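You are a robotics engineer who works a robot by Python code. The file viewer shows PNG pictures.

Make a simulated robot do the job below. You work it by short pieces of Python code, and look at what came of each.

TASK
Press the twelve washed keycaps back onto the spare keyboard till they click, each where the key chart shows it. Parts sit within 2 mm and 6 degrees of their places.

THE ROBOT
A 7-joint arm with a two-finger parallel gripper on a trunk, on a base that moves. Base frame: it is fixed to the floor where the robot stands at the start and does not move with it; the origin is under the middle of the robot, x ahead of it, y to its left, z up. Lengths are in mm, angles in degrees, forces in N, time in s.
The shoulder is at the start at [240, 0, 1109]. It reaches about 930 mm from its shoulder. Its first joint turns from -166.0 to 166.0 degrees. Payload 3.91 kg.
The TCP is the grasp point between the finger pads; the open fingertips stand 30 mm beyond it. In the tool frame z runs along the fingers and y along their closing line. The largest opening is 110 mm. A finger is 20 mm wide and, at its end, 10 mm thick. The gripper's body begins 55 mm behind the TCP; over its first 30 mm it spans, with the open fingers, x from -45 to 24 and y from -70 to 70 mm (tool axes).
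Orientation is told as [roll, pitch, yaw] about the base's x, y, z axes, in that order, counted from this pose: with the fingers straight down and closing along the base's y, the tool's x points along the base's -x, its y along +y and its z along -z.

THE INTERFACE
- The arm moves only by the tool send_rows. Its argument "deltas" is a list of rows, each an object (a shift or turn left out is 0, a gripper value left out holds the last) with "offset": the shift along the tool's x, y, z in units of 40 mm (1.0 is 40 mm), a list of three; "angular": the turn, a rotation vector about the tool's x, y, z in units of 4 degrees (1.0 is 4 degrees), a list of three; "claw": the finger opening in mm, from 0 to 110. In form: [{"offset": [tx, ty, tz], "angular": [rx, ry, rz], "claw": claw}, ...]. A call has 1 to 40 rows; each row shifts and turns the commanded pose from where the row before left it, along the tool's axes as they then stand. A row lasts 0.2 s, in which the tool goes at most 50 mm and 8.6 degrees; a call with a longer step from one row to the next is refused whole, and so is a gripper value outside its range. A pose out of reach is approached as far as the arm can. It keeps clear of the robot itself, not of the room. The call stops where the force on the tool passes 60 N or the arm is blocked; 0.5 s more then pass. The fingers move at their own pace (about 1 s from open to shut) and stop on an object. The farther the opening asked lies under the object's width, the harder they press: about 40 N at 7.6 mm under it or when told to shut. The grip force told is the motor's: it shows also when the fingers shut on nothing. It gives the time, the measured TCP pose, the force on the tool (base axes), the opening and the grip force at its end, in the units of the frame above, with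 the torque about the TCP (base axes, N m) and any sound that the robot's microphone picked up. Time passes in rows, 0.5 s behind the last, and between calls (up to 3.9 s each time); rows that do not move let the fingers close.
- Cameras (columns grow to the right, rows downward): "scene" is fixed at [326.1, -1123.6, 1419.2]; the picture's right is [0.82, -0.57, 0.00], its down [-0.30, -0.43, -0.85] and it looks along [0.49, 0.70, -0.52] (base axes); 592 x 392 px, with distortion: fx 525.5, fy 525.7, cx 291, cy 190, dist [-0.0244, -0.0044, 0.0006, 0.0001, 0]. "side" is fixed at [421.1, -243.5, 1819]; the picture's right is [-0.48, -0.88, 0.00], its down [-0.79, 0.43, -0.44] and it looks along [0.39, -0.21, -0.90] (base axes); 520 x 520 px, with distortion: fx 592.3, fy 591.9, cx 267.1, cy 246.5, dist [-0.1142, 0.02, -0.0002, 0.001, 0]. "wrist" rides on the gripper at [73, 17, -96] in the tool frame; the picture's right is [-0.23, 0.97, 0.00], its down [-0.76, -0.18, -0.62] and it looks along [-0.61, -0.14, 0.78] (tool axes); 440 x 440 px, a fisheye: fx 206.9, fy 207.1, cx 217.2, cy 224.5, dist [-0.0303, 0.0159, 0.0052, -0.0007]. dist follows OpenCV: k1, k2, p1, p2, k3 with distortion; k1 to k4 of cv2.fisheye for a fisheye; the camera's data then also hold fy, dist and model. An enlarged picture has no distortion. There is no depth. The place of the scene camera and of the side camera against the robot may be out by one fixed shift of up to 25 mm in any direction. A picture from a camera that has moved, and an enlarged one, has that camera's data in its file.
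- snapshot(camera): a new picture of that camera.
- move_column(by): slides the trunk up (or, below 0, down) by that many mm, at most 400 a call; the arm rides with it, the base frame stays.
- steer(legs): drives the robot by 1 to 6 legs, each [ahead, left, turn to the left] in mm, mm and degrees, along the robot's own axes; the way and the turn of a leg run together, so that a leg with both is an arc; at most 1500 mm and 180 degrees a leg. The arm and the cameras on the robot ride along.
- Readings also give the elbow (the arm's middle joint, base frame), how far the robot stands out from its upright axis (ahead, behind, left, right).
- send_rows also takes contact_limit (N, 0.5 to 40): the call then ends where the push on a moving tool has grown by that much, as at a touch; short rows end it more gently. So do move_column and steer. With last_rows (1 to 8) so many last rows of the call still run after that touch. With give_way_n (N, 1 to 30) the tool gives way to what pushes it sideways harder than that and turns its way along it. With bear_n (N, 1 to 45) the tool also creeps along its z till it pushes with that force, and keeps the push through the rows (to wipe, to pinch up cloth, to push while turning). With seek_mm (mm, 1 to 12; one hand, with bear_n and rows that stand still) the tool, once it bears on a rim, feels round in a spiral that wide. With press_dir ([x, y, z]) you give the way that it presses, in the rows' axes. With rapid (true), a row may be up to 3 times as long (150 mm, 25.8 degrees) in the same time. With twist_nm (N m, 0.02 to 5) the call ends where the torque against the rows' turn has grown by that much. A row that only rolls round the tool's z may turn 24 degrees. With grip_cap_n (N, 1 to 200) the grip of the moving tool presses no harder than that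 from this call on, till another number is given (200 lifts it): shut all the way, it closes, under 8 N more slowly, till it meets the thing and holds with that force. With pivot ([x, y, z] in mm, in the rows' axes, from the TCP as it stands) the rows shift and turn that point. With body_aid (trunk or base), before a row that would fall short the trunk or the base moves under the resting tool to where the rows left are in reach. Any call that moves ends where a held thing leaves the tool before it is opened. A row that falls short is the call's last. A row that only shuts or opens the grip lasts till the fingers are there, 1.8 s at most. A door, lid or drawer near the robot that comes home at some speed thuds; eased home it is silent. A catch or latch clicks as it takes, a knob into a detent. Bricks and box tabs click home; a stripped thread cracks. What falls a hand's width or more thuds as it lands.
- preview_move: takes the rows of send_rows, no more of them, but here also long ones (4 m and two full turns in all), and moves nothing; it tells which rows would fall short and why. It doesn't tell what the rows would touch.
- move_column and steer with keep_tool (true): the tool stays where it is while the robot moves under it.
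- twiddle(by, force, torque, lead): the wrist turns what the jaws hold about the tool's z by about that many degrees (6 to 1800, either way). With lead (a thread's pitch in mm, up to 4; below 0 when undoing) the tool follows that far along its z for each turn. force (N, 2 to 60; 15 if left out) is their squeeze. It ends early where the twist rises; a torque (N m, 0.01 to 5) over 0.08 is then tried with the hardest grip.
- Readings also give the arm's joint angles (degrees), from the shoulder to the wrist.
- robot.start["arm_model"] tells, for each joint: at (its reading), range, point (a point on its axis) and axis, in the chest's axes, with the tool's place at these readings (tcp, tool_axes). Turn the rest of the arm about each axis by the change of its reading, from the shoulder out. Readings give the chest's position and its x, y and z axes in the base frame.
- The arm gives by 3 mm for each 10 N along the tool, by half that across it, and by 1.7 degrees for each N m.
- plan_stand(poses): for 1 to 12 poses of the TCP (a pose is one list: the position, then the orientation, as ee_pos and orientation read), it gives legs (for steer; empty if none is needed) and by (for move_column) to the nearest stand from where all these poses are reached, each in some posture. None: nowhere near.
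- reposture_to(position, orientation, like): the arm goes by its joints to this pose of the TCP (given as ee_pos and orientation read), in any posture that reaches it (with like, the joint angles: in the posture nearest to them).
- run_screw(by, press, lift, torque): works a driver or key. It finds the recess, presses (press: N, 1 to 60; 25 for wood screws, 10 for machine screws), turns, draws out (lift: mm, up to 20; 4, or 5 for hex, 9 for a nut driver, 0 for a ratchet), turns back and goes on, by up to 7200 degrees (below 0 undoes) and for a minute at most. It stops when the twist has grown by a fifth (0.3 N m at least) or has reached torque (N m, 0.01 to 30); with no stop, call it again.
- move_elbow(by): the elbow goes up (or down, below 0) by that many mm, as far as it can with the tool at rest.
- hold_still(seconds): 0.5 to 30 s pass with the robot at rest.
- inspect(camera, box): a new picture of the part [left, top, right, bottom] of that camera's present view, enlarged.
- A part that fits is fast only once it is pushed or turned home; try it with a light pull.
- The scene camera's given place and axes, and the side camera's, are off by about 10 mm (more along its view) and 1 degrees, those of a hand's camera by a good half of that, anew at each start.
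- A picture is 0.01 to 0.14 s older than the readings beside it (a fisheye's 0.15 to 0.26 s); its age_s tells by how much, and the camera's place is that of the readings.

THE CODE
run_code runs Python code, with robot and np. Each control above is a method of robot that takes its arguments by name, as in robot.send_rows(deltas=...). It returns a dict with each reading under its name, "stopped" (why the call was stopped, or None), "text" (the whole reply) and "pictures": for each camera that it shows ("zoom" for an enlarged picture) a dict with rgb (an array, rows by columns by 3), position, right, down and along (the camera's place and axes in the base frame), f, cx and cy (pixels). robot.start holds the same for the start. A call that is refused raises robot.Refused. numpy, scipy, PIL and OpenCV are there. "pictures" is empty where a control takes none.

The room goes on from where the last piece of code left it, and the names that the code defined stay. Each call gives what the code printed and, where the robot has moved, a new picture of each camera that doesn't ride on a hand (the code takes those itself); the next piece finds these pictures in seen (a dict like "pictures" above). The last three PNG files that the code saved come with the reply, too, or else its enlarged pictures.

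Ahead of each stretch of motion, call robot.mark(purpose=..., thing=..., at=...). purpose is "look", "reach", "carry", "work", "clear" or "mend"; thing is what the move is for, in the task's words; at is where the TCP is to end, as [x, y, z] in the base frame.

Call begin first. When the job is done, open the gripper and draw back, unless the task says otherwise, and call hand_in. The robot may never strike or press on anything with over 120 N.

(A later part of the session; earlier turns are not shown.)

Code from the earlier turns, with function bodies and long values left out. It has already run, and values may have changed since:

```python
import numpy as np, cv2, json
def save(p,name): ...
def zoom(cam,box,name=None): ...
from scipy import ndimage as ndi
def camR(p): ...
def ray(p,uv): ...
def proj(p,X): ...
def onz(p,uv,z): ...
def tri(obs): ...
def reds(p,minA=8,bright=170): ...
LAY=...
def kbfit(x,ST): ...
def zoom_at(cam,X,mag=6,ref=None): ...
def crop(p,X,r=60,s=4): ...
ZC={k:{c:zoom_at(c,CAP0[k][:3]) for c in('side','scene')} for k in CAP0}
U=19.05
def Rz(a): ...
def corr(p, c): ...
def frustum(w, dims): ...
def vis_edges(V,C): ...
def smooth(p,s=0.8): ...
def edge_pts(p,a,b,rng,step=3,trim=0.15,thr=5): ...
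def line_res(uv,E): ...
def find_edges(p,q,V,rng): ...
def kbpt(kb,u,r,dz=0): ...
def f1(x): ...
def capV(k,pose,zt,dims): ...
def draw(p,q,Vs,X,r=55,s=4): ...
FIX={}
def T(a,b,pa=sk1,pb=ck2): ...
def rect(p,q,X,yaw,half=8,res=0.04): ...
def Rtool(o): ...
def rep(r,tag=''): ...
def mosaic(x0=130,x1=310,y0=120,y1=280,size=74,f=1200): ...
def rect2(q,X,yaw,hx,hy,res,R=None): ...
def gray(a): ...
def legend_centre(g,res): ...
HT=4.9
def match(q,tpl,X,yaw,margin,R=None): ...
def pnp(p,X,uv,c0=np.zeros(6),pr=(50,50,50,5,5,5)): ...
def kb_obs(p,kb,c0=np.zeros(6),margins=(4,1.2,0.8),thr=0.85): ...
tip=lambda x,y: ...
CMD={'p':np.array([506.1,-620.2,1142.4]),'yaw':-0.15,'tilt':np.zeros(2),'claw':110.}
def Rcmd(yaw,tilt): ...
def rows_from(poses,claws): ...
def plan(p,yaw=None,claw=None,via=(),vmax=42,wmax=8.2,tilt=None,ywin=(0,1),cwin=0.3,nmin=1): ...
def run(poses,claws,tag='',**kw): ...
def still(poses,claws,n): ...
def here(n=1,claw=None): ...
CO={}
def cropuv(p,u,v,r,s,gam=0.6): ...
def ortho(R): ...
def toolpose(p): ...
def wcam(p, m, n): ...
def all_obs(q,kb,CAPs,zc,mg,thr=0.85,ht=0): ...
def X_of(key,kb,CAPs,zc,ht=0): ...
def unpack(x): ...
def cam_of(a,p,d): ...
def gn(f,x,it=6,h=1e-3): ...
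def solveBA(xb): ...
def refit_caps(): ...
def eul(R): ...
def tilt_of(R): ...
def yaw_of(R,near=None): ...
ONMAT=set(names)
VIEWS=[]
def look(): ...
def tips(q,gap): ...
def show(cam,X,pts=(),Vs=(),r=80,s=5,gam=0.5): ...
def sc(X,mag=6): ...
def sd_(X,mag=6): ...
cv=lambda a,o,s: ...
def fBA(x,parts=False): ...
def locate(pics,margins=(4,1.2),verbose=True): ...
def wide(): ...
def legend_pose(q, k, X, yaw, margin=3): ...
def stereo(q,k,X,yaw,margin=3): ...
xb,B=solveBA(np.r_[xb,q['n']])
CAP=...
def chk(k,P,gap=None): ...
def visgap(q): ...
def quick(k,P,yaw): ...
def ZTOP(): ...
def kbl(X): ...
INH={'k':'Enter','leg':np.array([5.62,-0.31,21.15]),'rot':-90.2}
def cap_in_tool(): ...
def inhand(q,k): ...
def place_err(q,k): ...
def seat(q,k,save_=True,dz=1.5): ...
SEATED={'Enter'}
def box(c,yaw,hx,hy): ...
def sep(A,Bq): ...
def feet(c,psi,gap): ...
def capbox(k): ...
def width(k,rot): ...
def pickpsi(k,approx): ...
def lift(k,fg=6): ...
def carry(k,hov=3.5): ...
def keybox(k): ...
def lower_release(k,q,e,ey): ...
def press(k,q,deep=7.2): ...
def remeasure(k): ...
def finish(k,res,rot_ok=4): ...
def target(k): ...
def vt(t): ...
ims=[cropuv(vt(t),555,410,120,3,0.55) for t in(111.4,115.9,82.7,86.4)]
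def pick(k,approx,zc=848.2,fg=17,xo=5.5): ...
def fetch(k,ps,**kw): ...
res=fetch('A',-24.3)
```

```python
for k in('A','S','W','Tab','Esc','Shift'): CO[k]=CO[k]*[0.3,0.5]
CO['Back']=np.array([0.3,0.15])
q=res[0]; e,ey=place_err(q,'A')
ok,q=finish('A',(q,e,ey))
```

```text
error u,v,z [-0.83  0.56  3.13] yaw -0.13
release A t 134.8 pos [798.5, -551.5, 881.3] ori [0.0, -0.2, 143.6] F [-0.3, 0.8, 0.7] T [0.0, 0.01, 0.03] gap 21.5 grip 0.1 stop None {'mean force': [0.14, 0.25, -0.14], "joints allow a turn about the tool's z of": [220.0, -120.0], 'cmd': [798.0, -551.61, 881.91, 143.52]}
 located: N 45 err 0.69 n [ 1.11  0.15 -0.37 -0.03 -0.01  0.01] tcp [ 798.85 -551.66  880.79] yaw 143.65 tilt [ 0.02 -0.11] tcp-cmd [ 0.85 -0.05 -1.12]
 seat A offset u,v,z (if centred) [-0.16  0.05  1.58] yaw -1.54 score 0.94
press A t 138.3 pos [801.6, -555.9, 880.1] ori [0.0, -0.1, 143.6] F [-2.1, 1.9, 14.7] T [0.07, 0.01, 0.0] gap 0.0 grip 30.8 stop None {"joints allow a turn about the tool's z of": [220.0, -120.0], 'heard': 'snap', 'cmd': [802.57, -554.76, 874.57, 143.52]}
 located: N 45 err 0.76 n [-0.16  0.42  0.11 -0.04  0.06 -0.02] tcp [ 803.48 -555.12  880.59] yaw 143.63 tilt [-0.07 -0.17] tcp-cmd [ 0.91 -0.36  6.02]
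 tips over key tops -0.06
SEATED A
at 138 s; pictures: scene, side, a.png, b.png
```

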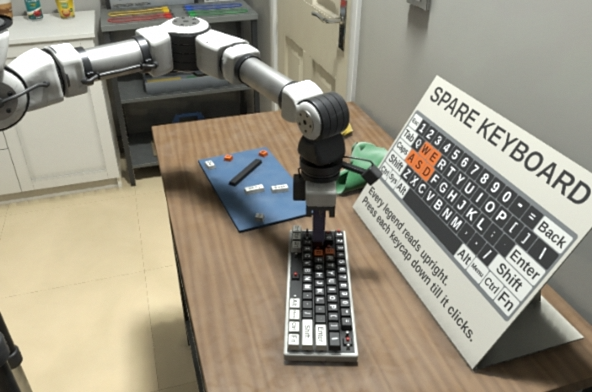

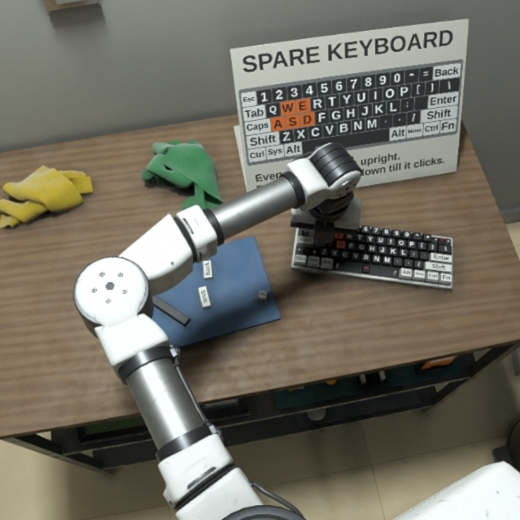

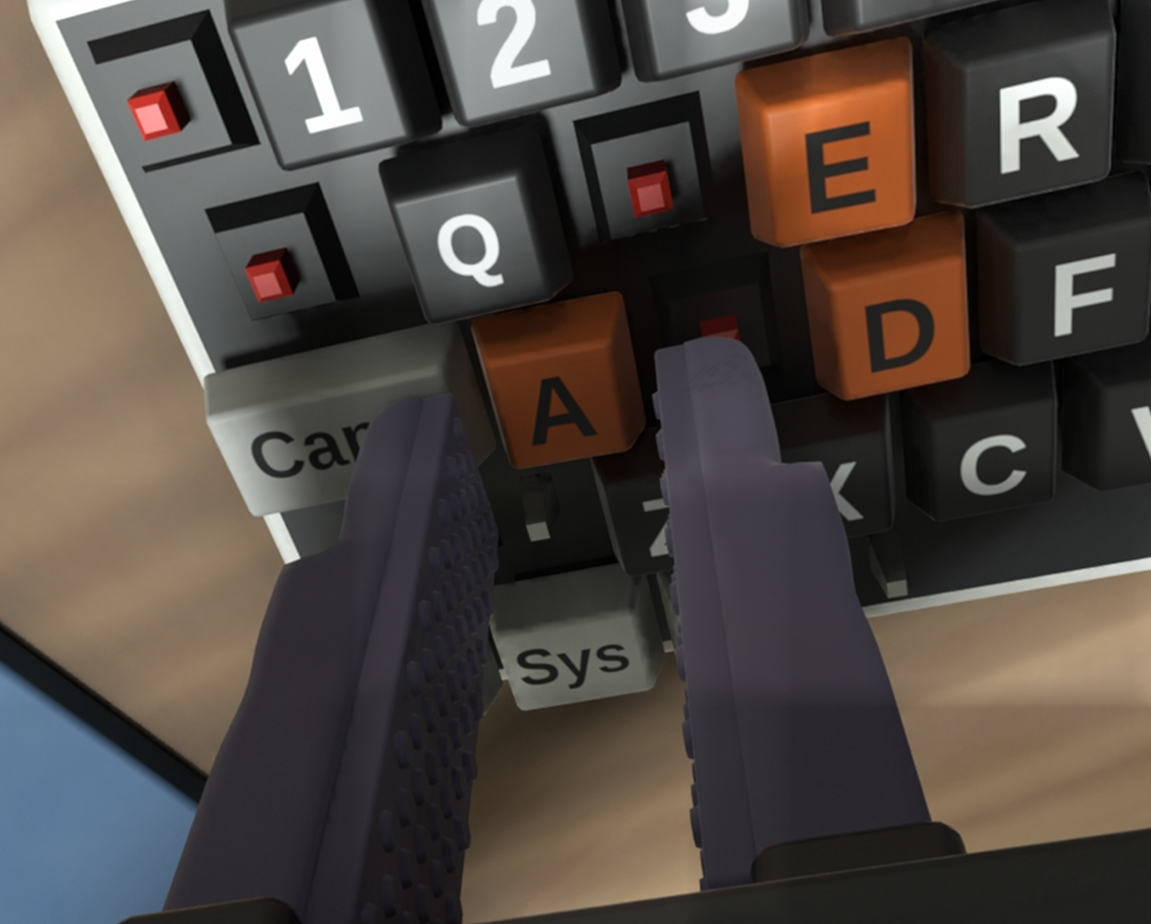

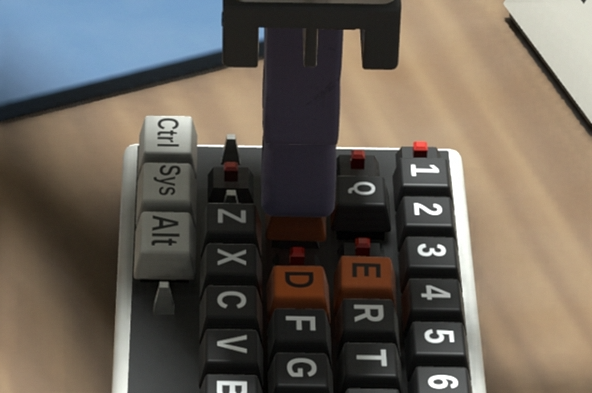

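```python
res=fetch('Esc',137.7)
if res: ok,q=finish('Esc',res)
```

```text
remeasure Esc hidden
on mat Esc t 140.9 pos [762.0, -413.5, 858.6] ori [0.0, -1.3, 137.7] F [-1.0, 2.9, 27.1] T [-0.08, -0.11, 0.03] gap 23.0 grip 0.1 stop None {"joints allow a turn about the tool's z of": [210.0, -130.0], 'cmd': [762.28, -413.87, 848.2, 137.7]}
grip Esc t 142.5 pos [762.0, -414.3, 859.4] ori [0.1, -1.3, 137.6] F [-3.2, 0.9, 25.8] T [-0.08, -0.14, 0.01] gap 17.4 grip 15.8 stop None {'mean force': [-1.92, 1.76, 26.31], "joints allow a turn about the tool's z of": [210.0, -130.0], 'cmd': [762.28, -413.87, 848.2, 137.7]}
 located: N 3 err 0.66 n [ 1.38  0.44 -0.51 -0.02  0.05 -0.12] tcp [ 762.11 -414.35  858.54] yaw 137.63 tilt [0.7  0.93] tcp-cmd [-0.17 -0.47 10.34]
 in hand [ 5.38  0.29 21.1 ] rot -89.44 score 0.93 centre [ 5.33  0.28 21.1 ] uv [562.27 443.33]
lift Esc t 143.7 pos [762.2, -413.5, 860.3] ori [0.1, -1.6, 137.6] F [0.1, 0.2, -0.6] T [0.02, 0.04, 0.0] gap 17.4 grip 7.9 stop None {"joints allow a turn about the tool's z of": [210.0, -130.0], 'cmd': [762.28, -413.87, 861.0, 137.7]}
 held
hover Esc t 149.0 pos [858.1, -553.8, 883.1] ori [0.0, -0.1, -36.9] F [0.5, 0.6, -0.8] T [-0.01, 0.01, 0.02] gap 17.4 grip 8.7 stop None {'mean force': [0.48, -0.1, -0.4], "joints allow a turn about the tool's z of": [30.0, -310.0], 'cmd': [857.86, -553.97, 884.65, -36.82]}
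 located: N 52 err 0.58 n [ 0.46  1.39  0.38 -0.03  0.03 -0.  ] tcp [ 858.29 -553.14  883.71] yaw -36.93 tilt [-0.17  0.05] tcp-cmd [ 0.43  0.84 -0.94]
 in hand [ 5.39  0.31 21.1 ] rot -89.18 score 0.94 centre [ 5.34  0.3  21.1 ] uv [562.4  443.19]
 error u,v,z [-0.72 -0.14  3.05] yaw 0.15
release Esc t 151.0 pos [857.0, -554.6, 881.1] ori [-0.1, -0.1, -36.9] F [-0.2, 0.1, 0.8] T [-0.01, -0.03, -0.01] gap 23.2 grip 0.1 stop None {'mean force': [-0.11, 0.11, 0.12], "joints allow a turn about the tool's z of": [30.0, -310.0], 'cmd': [857.55, -554.64, 882.0, -36.97]}
 located: N 51 err 0.6 n [-0.07  0.79  0.14 -0.08  0.04  0.03] tcp [ 857.93 -554.14  880.7 ] yaw -36.81 tilt [-0.21  0.01] tcp-cmd [ 0.38  0.5  -1.3 ]
 seat Esc offset u,v,z (if centred) [-0.07  0.02  1.05] yaw 1.76 score 0.98
press Esc t 154.5 pos [853.6, -551.2, 879.6] ori [-0.1, -0.3, -37.0] F [-1.2, 1.4, 14.2] T [0.05, 0.05, 0.0] gap 0.0 grip 0.0 stop None {"joints allow a turn about the tool's z of": [30.0, -310.0], 'heard': 'snap', 'cmd': [853.48, -550.96, 874.75, -36.97]}
 located: N 51 err 0.64 n [-0.45  1.82 -1.14 -0.06  0.06  0.03] tcp [ 854.29 -550.85  880.59] yaw -36.87 tilt [-0.3  -0.15] tcp-cmd [0.81 0.1  5.84]
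 tips over key tops -0.06
SEATED Esc
at 155 s; pictures: scene, side, c.png, a.png, b.png
```

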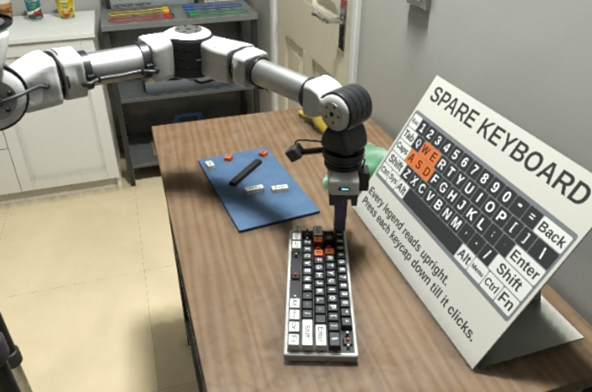

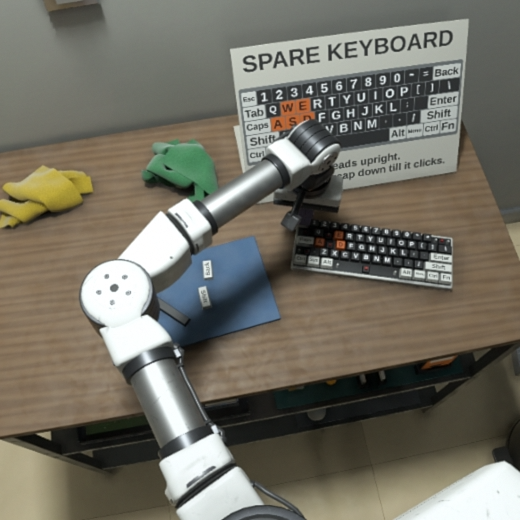

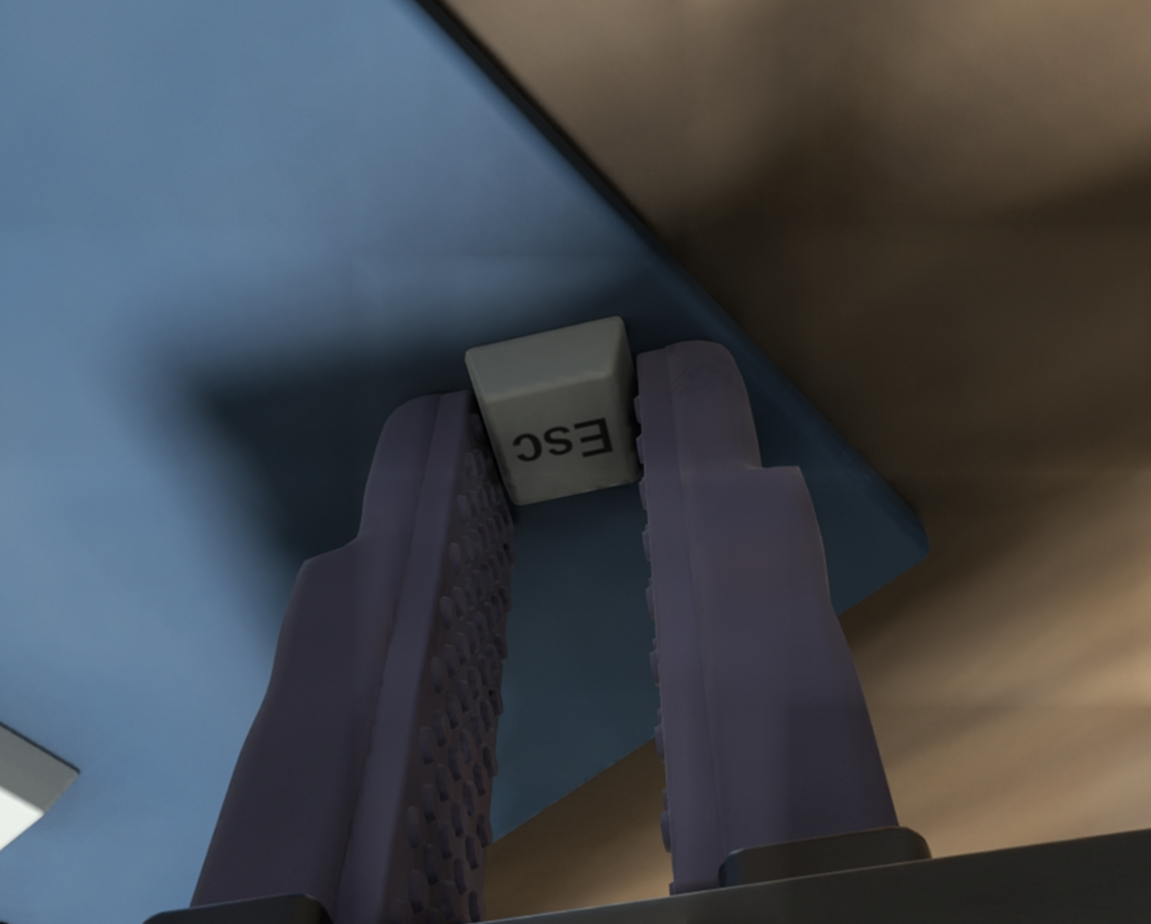

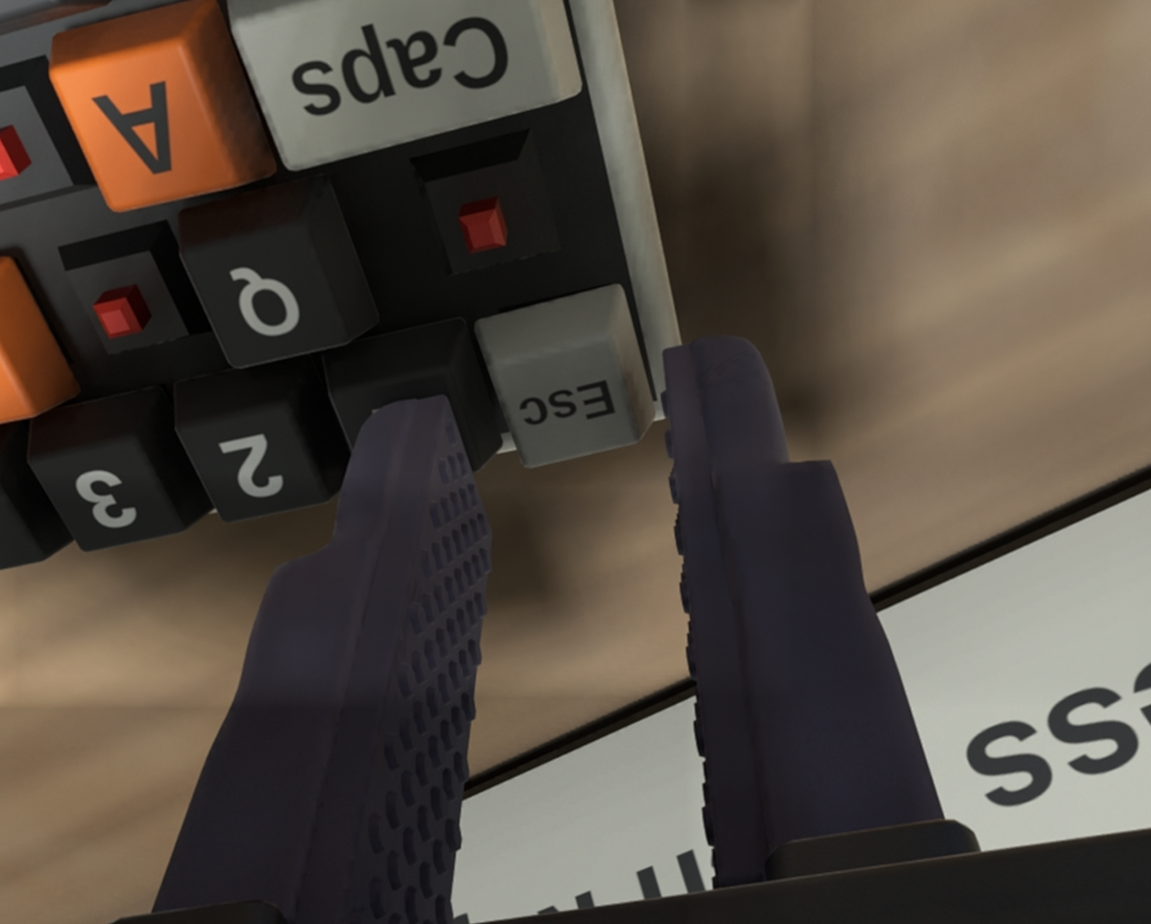

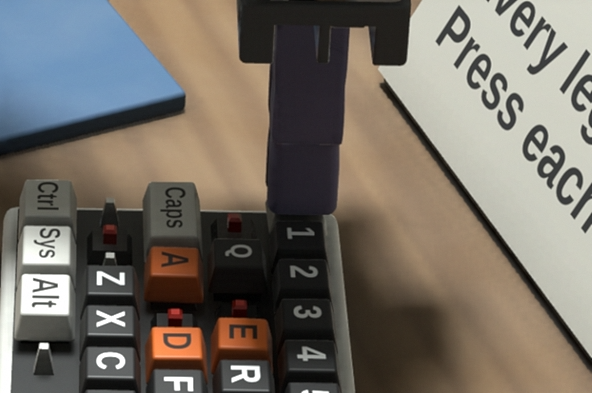

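```python
def lower_release(k,q,e,ey):
    w=width(k,INH['rot']); c=q['tcp']-e
    free=min(sep(f,keybox(o)) for g in(w,w+8) for f in feet(c,CMD['yaw'],g) for o in list(FIX)+list(SEATED))>0.7
    tgt=CMD['p']-e+[0,0,-3.6 if free else 0.65]
    robot.mark(purpose='carry',thing=k+' keycap',at=tgt.tolist())
    poses,claws=still(*plan(tgt,CMD['yaw']-ey,via=[np.r_[tgt[:2],CMD['p'][2]-2]] if free else (),nmin=3 if free else 2),2)
    return run(poses+[poses[-1]]*2,claws+[w+3.5,None],'release '+k+(' (low)' if free else ''))
res=fetch('Tab',-5)
if res: ok,q=finish('Tab',res)
```

```text
remeasure Tab [-0.07 -0.16] 0.1 0.96
on mat Tab t 158.2 pos [791.6, -179.0, 857.6] ori [0.0, -0.8, -5.5] F [2.6, -0.4, 25.8] T [0.04, 0.17, 0.03] gap 31.9 grip 0.0 stop None {"joints allow a turn about the tool's z of": [40.0, -310.0], 'cmd': [788.59, -178.44, 848.2, -5.17]}
grip Tab t 159.6 pos [790.8, -180.6, 857.6] ori [0.0, -0.7, -5.7] F [0.1, -2.7, 23.9] T [0.0, 0.18, 0.02] gap 27.1 grip 14.1 stop None {'mean force': [0.52, -1.78, 24.97], "joints allow a turn about the tool's z of": [40.0, -310.0], 'cmd': [788.59, -178.44, 848.2, -5.17]}
 located: N 0 err None n [0. 0. 0. 0. 0. 0.] tcp [ 791.23 -181.83  858.97] yaw -5.52 tilt [-0.04 -0.6 ] tcp-cmd [ 2.64 -3.4  10.77]
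 in hand [ 7.79 -0.2  21.1 ] rot 90.11 score 0.95 centre [ 7.79 -0.15 21.1 ] uv [552.5  424.72]
lift Tab t 160.8 pos [790.9, -178.5, 859.8] ori [-0.1, -0.8, -5.6] F [-0.1, 0.3, 0.8] T [-0.02, -0.03, 0.02] gap 27.1 grip 8.1 stop None {"joints allow a turn about the tool's z of": [40.0, -310.0], 'cmd': [788.59, -178.44, 861.0, -5.17]}
 held
hover Tab t 165.6 pos [830.0, -540.1, 882.4] ori [0.0, 0.0, 143.3] F [-0.1, -0.7, -0.7] T [0.03, -0.01, 0.01] gap 27.1 grip 8.1 stop None {'mean force': [0.14, 0.12, 0.24], "joints allow a turn about the tool's z of": [210.0, -120.0], 'cmd': [829.22, -538.63, 884.65, 143.62]}
 located: N 43 err 0.62 n [ 1.62 -0.42  0.83 -0.01  0.04  0.1 ] tcp [ 830.27 -539.36  883.58] yaw 143.36 tilt [-0.12 -0.02] tcp-cmd [ 1.05 -0.72 -1.07]
 in hand [ 7.78 -0.2  21.1 ] rot 90.05 score 0.97 centre [ 7.78 -0.16 21.1 ] uv [552.47 424.85]
 error u,v,z [0.18 1.29 2.94] yaw -0.32
release Tab t 167.5 pos [829.0, -539.0, 882.0] ori [0.0, 0.1, 143.7] F [-0.4, -0.1, 0.6] T [0.0, 0.04, -0.04] gap 31.1 grip 0.1 stop None {'mean force': [-0.21, 0.15, 0.17], "joints allow a turn about the tool's z of": [210.0, -120.0], 'cmd': [828.28, -537.72, 882.36, 143.95]}
 located: N 43 err 0.66 n [ 0.92  0.21  0.32 -0.12 -0.02 -0.07] tcp [ 829.24 -538.44  881.55] yaw 143.81 tilt [-0.15 -0.07] tcp-cmd [ 0.96 -0.72 -0.81]
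 seat Tab offset u,v,z (if centred) [-0.47  0.14  1.01] yaw 0.06 score 0.97
press Tab t 171.8 pos [835.6, -543.8, 880.3] ori [0.0, 0.2, 143.8] F [-0.3, 0.4, 13.8] T [0.09, 0.04, -0.01] gap 0.0 grip 23.5 stop None {"joints allow a turn about the tool's z of": [210.0, -120.0], 'heard': 'snap', 'cmd': [834.72, -542.31, 874.26, 143.95]}
 located: N 45 err 0.68 n [ 1.13  0.53  0.12  0.01  0.04 -0.09] tcp [ 835.29 -543.1   880.61] yaw 143.85 tilt [-0.21 -0.19] tcp-cmd [ 0.57 -0.79  6.35]
 tips over key tops -0.04
SEATED Tab
at 172 s; pictures: scene, side, c.png, a.png, b.png
```

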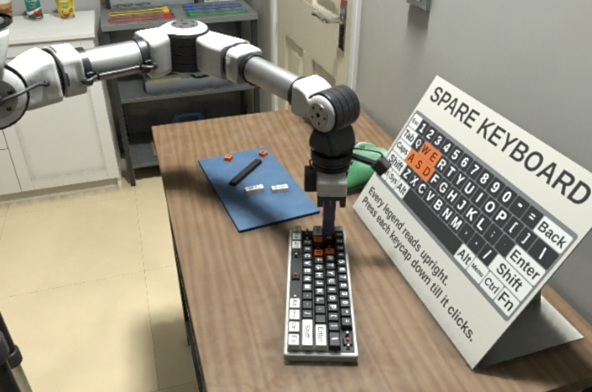

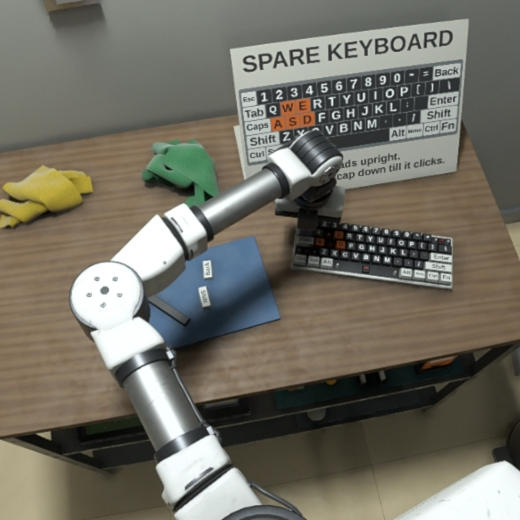

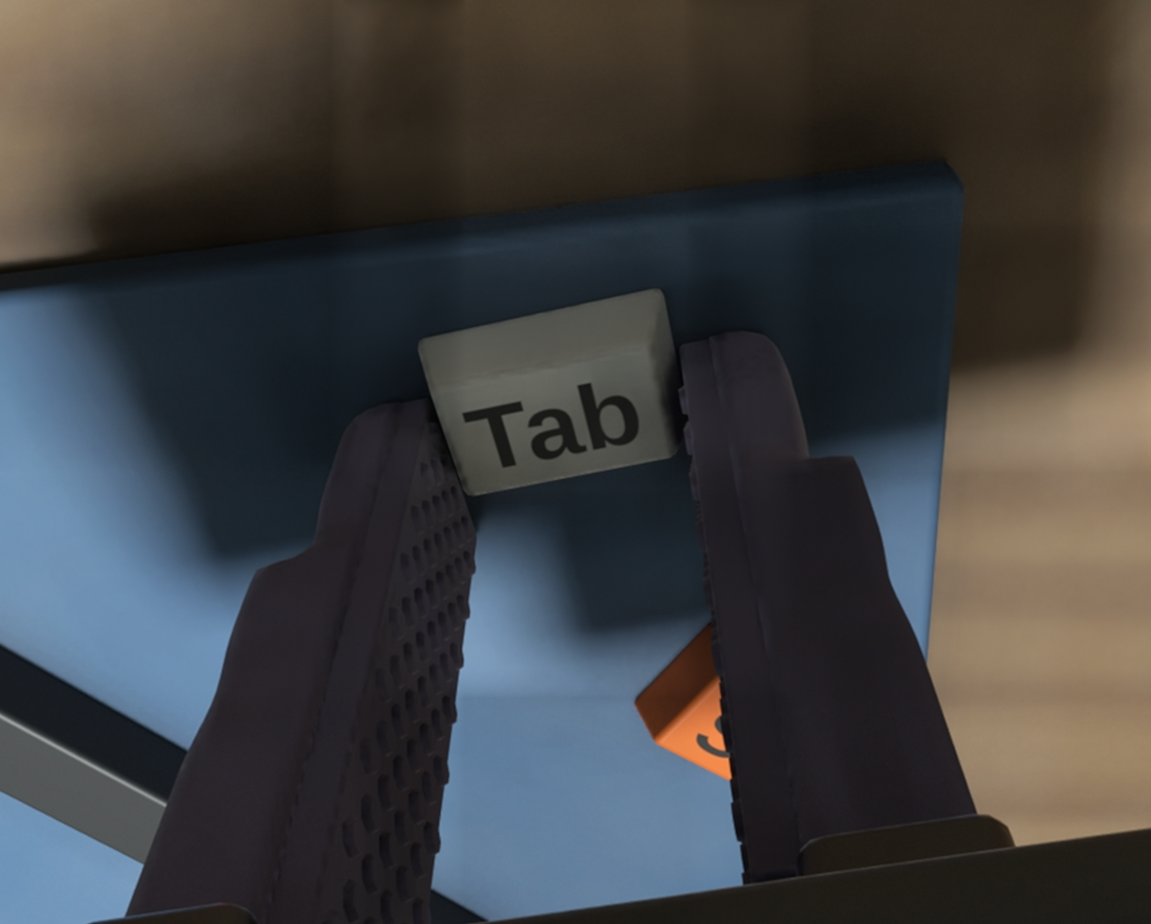

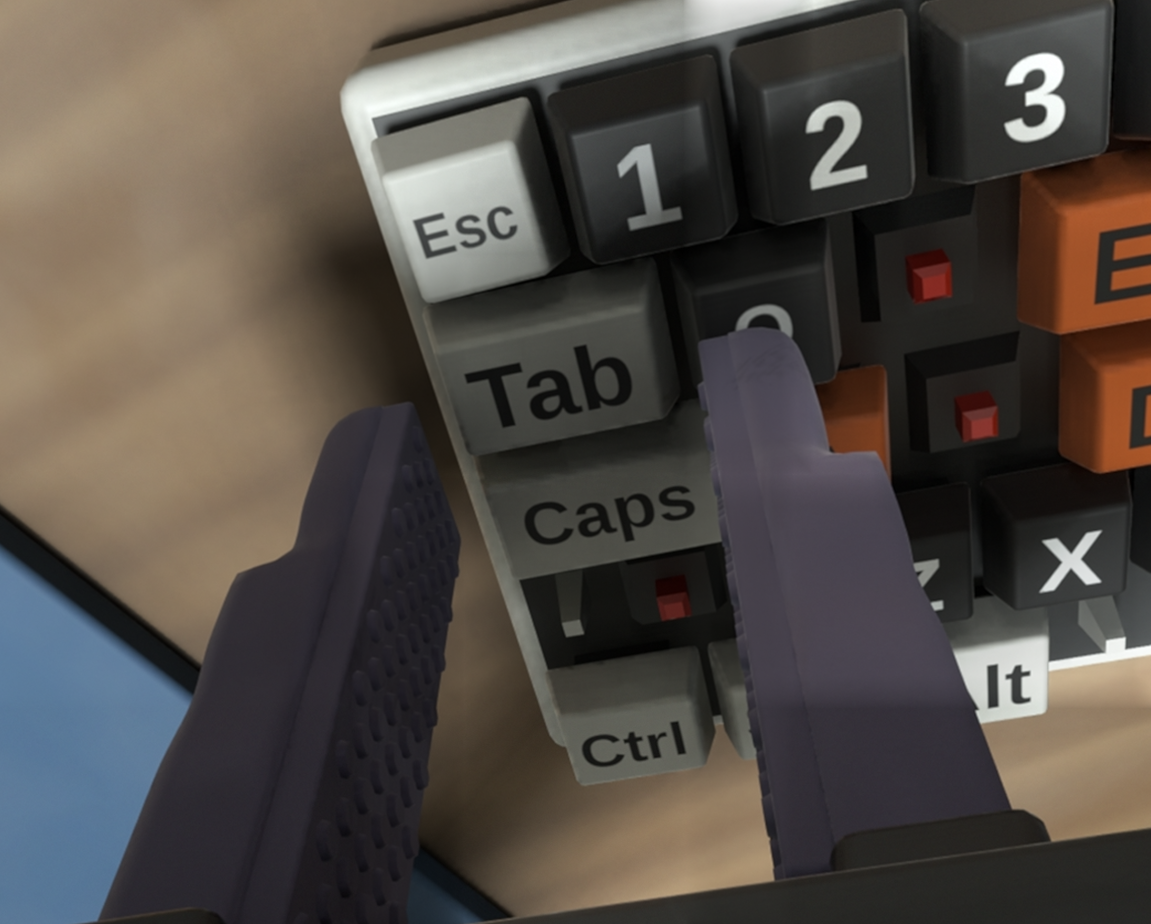

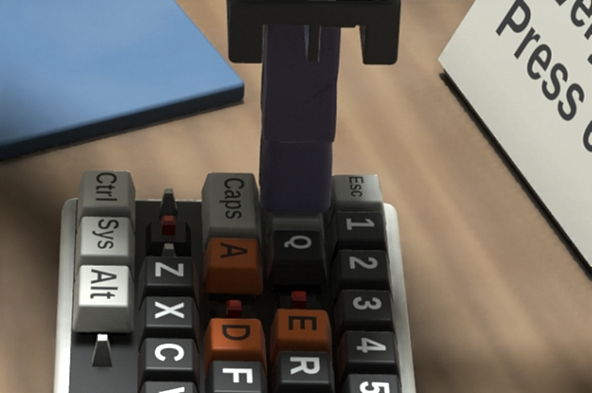

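```python
qq=vt(53.0)
ref=gray(rect2(qq,kbpt(B['kb'],13.625,3,HT+B['ht']),B['kb'][3],16,6,0.05))
def glyph(g):
    bg=ndi.gaussian_filter(ndi.maximum_filter(g,61),15); d=1-g/bg; m=d>0.5*np.percentile(d,97)
    l,n=ndi.label(m); ob=[(s[1].start,s,i+1) for i,s in enumerate(ndi.find_objects(l)) if (l[s]==i+1).sum()>2000]; ob.sort(key=lambda a:a[0]); _,s,i=ob[0]
    return cv2.resize((l[s]==i).astype(np.float32),(160,190),interpolation=cv2.INTER_AREA)
GS=glyph(ref)
def s_test(cam,X,yaw):
    g=glyph(gray(rect2(cam,X,yaw,5.5,5.5,0.05)))
    return [round(float(np.corrcoef(a.ravel(),GS.ravel())[0,1]),3) for a in(g,g[::-1,::-1])],g
sco,g=s_test(corr(ZC['S']['side'],B['cs']),np.r_[B['cap']['S'][:2],B['zc']],CAP['S'][2]); print('as assumed / flipped',sco)
save(np.hstack([GS,g,g[::-1,::-1]])*255,'a.png')
```

```text
as assumed / flipped [0.962, 0.729]
at 172 s; pictures: a.png
```

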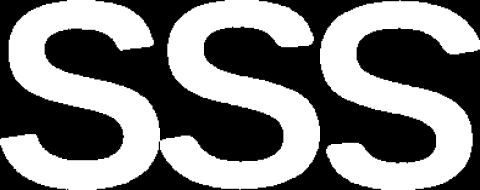

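```python
def pick(k,approx,zc=848.2,fg=17,xo=5.5):
    ps=pickpsi(k,approx); rot=(CAP[k][2]-ps+180)%360-180; w=width(k,rot)
    xh=-Rz(ps)[:,0]; ax=np.cross([0,0,1],xh)[:2]; tl=np.array([0.22,0.48])+1.15*ax
    tgt=np.r_[CAP[k][:2]+[0.0,0],868]-xo*xh; p0=CMD['p']
    up=np.r_[p0[:2],915]
    robot.mark(purpose='reach',thing=k+' keycap',at=[*tgt[:2],858])
    poses,claws=plan(tgt,ps,w+5,via=[up,up,tgt+[0,0,57],tgt+[0,0,47],tgt+[0,0,40]],vmax=38,tilt=tl,ywin=(0.08,0.88),cwin=0.2)
    poses+=[(np.r_[tgt[:2],z],ps,tl) for z in(861.5,856.5,852,zc,zc)]; claws+=[None]*5
    pv=robot.preview_move(deltas=rows_from(poses,claws))['text']
    if 'every row' not in pv: print(pv); raise RuntimeError('reach')
    r=run(poses,claws,'on mat '+k,grip_cap_n=fg)
    assert not r['stopped']
    assert r['wrist_force'][2]<32, 'landed on something'
    INH.update(k=k,leg=np.array([xo,0,21.1]),rot=rot); ONMAT.discard(k)
    r=run(*still(*here(1,0),2),'grip '+k)
    return r,w
res=fetch('S',127.6)
if res: ok,q=finish('S',res)
```

```text
remeasure S [0.04 0.04] 0.1 0.97
on mat S t 175.8 pos [831.4, -170.7, 857.3] ori [0.0, -1.2, 127.4] F [-2.5, 1.2, 23.5] T [-0.14, 0.0, -0.01] gap 22.9 grip 0.1 stop None {"joints allow a turn about the tool's z of": [170.0, -170.0], 'cmd': [829.73, -168.99, 848.2, 127.57]}
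grip S t 177.2 pos [831.2, -171.0, 857.3] ori [0.1, -1.2, 127.2] F [-3.8, -1.1, 24.5] T [-0.16, -0.03, 0.04] gap 17.3 grip 15.6 stop None {'mean force': [-3.48, -0.08, 25.02], "joints allow a turn about the tool's z of": [170.0, -170.0], 'cmd': [829.73, -168.99, 848.2, 127.57]}
 located: N 1 err 0.03 n [ 0.54 -0.31  0.05 -0.   -0.01 -0.  ] tcp [ 831.07 -170.68  858.63] yaw 127.14 tilt [0.82 0.69] tcp-cmd [ 1.34 -1.69 10.43]
 in hand [ 3.66  0.15 21.1 ] rot -89.55 score 0.96 centre [ 3.73  0.11 21.1 ] uv [564.7  457.24]
lift S t 178.5 pos [831.9, -171.1, 860.2] ori [0.1, -1.7, 127.2] F [-0.4, -0.7, 0.4] T [0.0, 0.04, 0.0] gap 17.3 grip 8.6 stop None {"joints allow a turn about the tool's z of": [170.0, -170.0], 'cmd': [829.73, -168.99, 861.0, 127.57]}
 held
hover S t 183.7 pos [794.6, -574.1, 883.5] ori [0.1, -0.3, -37.0] F [-0.2, -0.9, 0.6] T [-0.01, 0.03, 0.0] gap 17.3 grip 8.6 stop None {'mean force': [0.11, -0.33, -0.89], "joints allow a turn about the tool's z of": [40.0, -300.0], 'cmd': [794.98, -572.58, 884.65, -36.72]}
 located: N 43 err 0.58 n [ 0.2   1.57  0.65 -0.05 -0.03 -0.06] tcp [ 795.64 -572.79  884.19] yaw -36.87 tilt [-0.16 -0.3 ] tcp-cmd [ 0.66 -0.21 -0.46]
 in hand [ 3.69  0.16 21.1 ] rot -89.46 score 0.95 centre [ 3.76  0.11 21.1 ] uv [564.69 457.02]
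 error u,v,z [-0.12  0.8   3.52] yaw -0.06
release S t 185.7 pos [794.8, -574.7, 880.3] ori [0.0, -0.2, -36.8] F [0.1, 0.1, -0.3] T [0.03, 0.0, 0.02] gap 27.4 grip 0.2 stop None {'mean force': [0.03, 0.22, 0.35], "joints allow a turn about the tool's z of": [40.0, -300.0], 'cmd': [794.27, -572.2, 881.78, -36.65]}
 located: N 38 err 0.63 n [-0.76  0.78 -1.24 -0.06 -0.01  0.  ] tcp [ 795.46 -572.77  880.83] yaw -36.80 tilt [-0.16 -0.1 ] tcp-cmd [ 1.19 -0.57 -0.95]
 seat S offset u,v,z (if centred) [-0.    0.    0.95] yaw -0.47 score 0.97
press S t 189.0 pos [793.1, -570.6, 879.8] ori [0.0, -0.4, -36.8] F [1.1, 0.9, 15.3] T [0.06, 0.04, -0.01] gap 0.2 grip 30.8 stop None {"joints allow a turn about the tool's z of": [40.0, -300.0], 'heard': 'snap', 'cmd': [790.97, -569.59, 874.4, -36.65]}
 located: N 44 err 0.66 n [-0.7   1.12 -0.02 -0.12 -0.07 -0.  ] tcp [ 791.85 -570.26  880.59] yaw -36.76 tilt [-0.26 -0.27] tcp-cmd [ 0.88 -0.67  6.19]
 tips over key tops -0.06
SEATED S
at 189 s; pictures: scene, side, c.png, a.png, b.png
```

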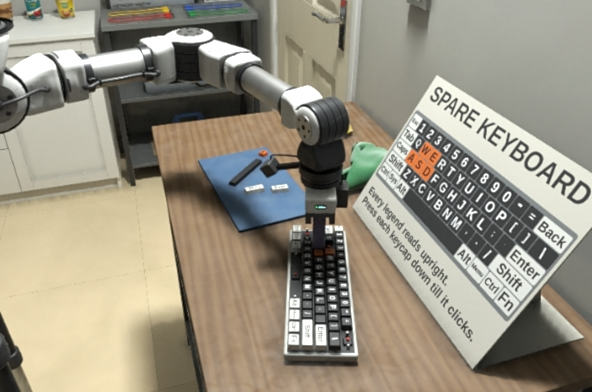

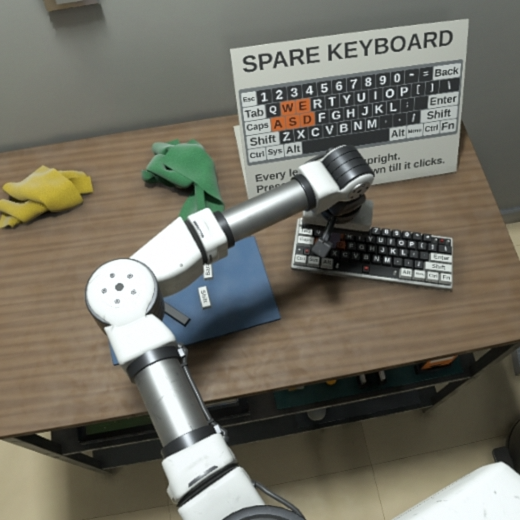

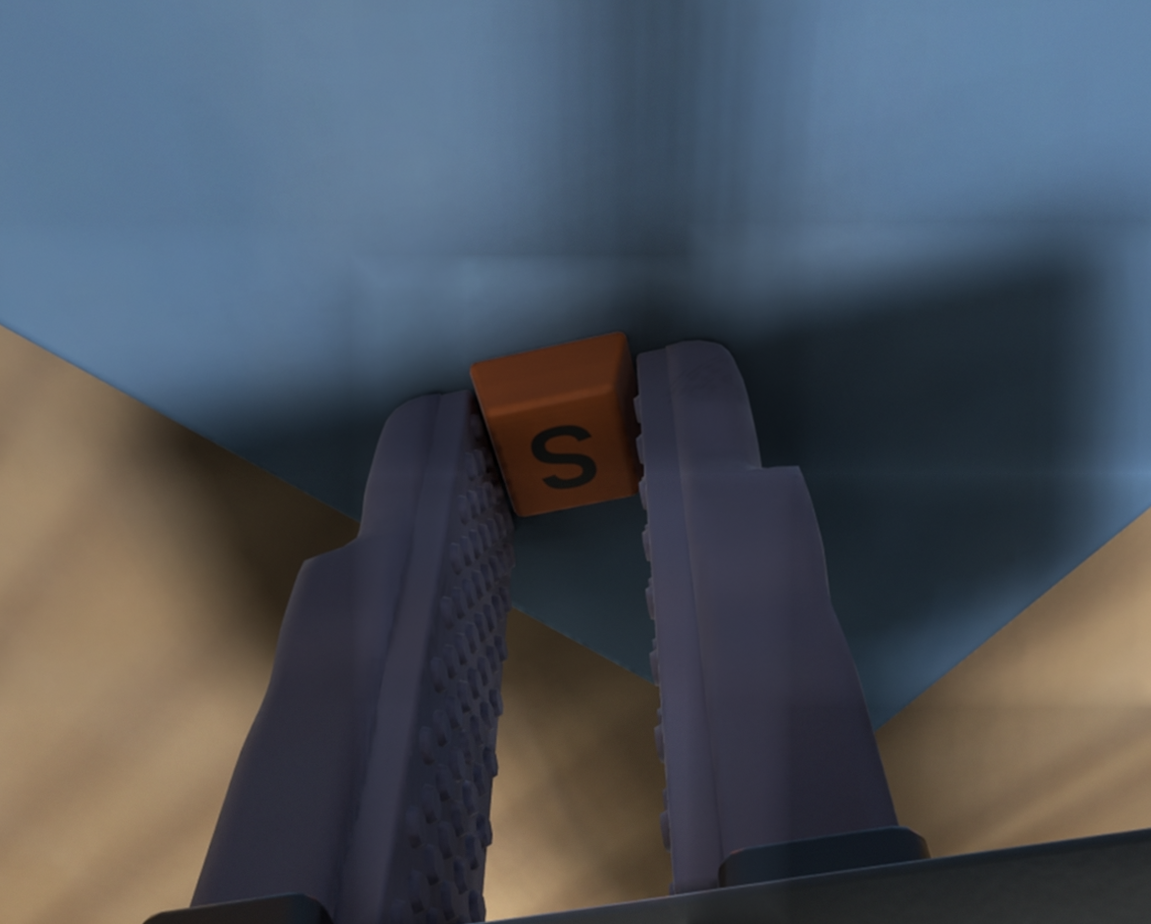

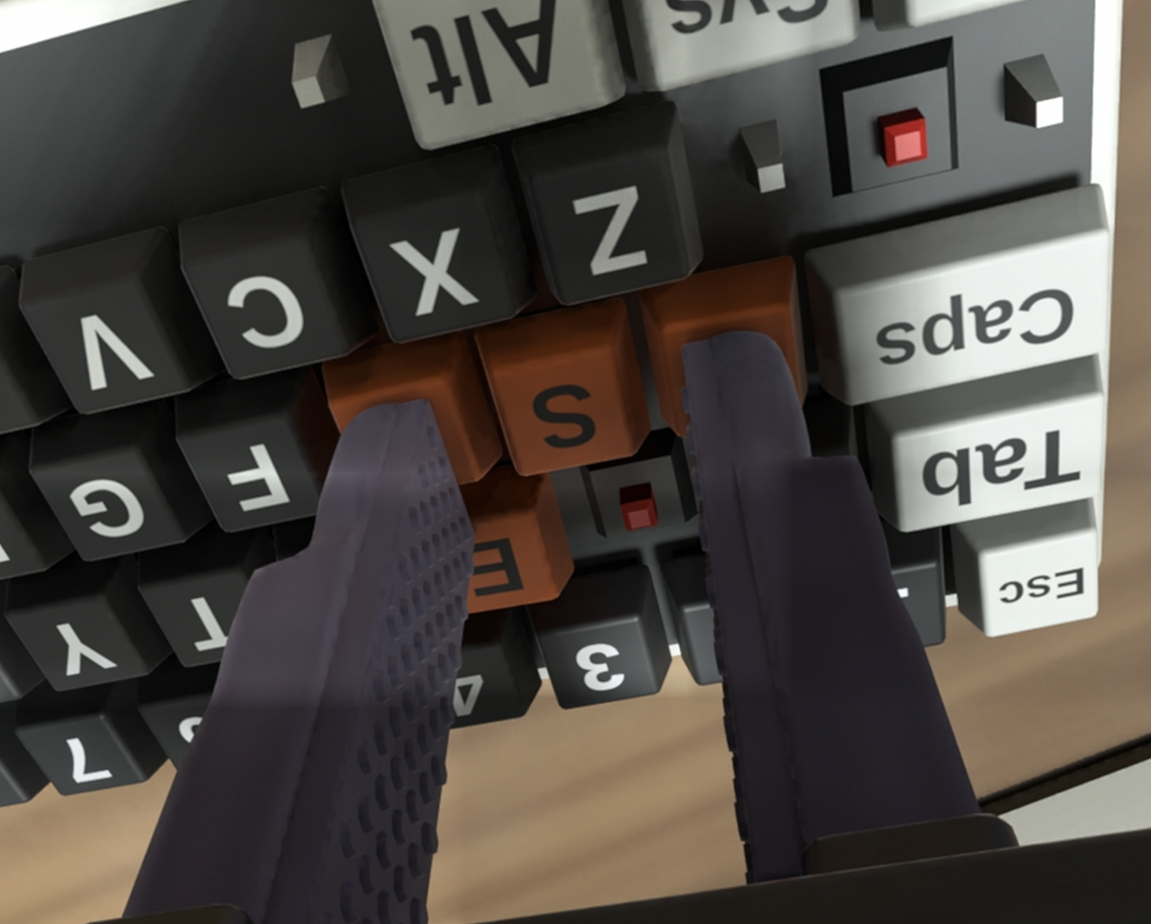

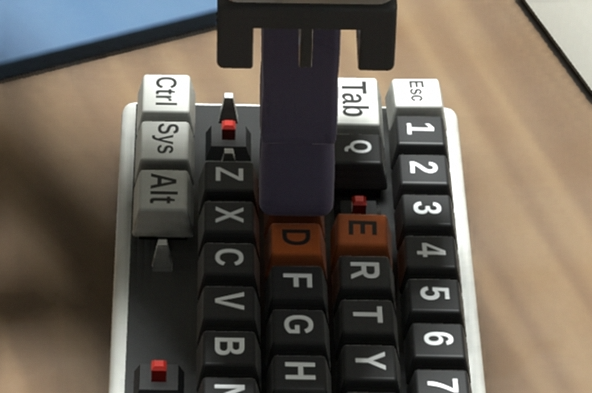

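```python
ps=pickpsi('Shift',-13); print(ps,[(o,round(min(sep(f,capbox(o)) for f in feet(CAP['Shift'][:2]+Rz(ps)[:2,0]*5.5,ps,23)),1)) for o in ONMAT if o!='Shift'])
res=fetch('Shift',-13,xo=4.5)
```

```text
-13.279149426028312 [('Back', np.float64(15.4)), ('W', np.float64(109.0)), ('Space', np.float64(24.9))]
 remeasure Shift [ 0.24 -0.15] 0.0 0.97
on mat Shift t 192.1 pos [817.5, -327.0, 857.7] ori [0.0, -0.9, -13.7] F [-0.9, 0.9, 23.3] T [0.05, 0.23, -0.02] gap 22.8 grip 0.2 stop None {"joints allow a turn about the tool's z of": [50.0, -300.0], 'cmd': [815.53, -325.55, 848.2, -13.28]}
grip Shift t 193.7 pos [817.5, -327.0, 857.7] ori [0.0, -0.7, -13.6] F [-0.9, 0.6, 22.8] T [0.09, 0.2, -0.01] gap 17.6 grip 13.6 stop None {'mean force': [-0.63, 1.02, 23.29], "joints allow a turn about the tool's z of": [50.0, -300.0], 'cmd': [815.53, -325.55, 848.2, -13.28]}
 located: N 1 err 0.09 n [-0.33  0.7   0.04  0.01 -0.    0.05] tcp [ 817.75 -326.45  857.56] yaw -13.50 tilt [-0.09 -0.65] tcp-cmd [ 2.22 -0.91  9.36]
 in hand [ 5.33 -1.43 21.1 ] rot -180.14 score 0.87 centre [ 5.39 -1.38 21.1 ] uv [546.73 446.82]
lift Shift t 194.9 pos [816.1, -327.3, 860.4] ori [0.0, -0.7, -13.6] F [0.0, -0.8, 0.3] T [-0.02, -0.05, 0.0] gap 17.5 grip 6.7 stop None {"joints allow a turn about the tool's z of": [50.0, -300.0], 'cmd': [815.53, -325.55, 861.0, -13.28]}
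 held
hover Shift t 197.7 pos [802.6, -523.7, 883.3] ori [-0.2, -0.2, 53.5] F [-0.3, -0.2, -0.2] T [0.01, 0.01, 0.01] gap 17.5 grip 8.1 stop None {'mean force': [0.27, -0.16, 0.12], "joints allow a turn about the tool's z of": [130.0, -210.0], 'cmd': [802.7, -521.18, 884.65, 53.88]}
 located: N 15 err 0.27 n [ 0.1   0.51 -0.74 -0.05 -0.02  0.05] tcp [ 802.93 -523.24  884.11] yaw 53.53 tilt [ 0.   -0.14] tcp-cmd [ 0.23 -2.05 -0.54]
 in hand [ 5.29 -1.42 21.1 ] rot -180.10 score 0.74 centre [ 5.35 -1.37 21.1 ] uv [546.95 447.18]
 error u,v,z [1.6  1.39 3.45] yaw -0.31
at 198 s; pictures: scene, side, c.png, a.png, b.png
```

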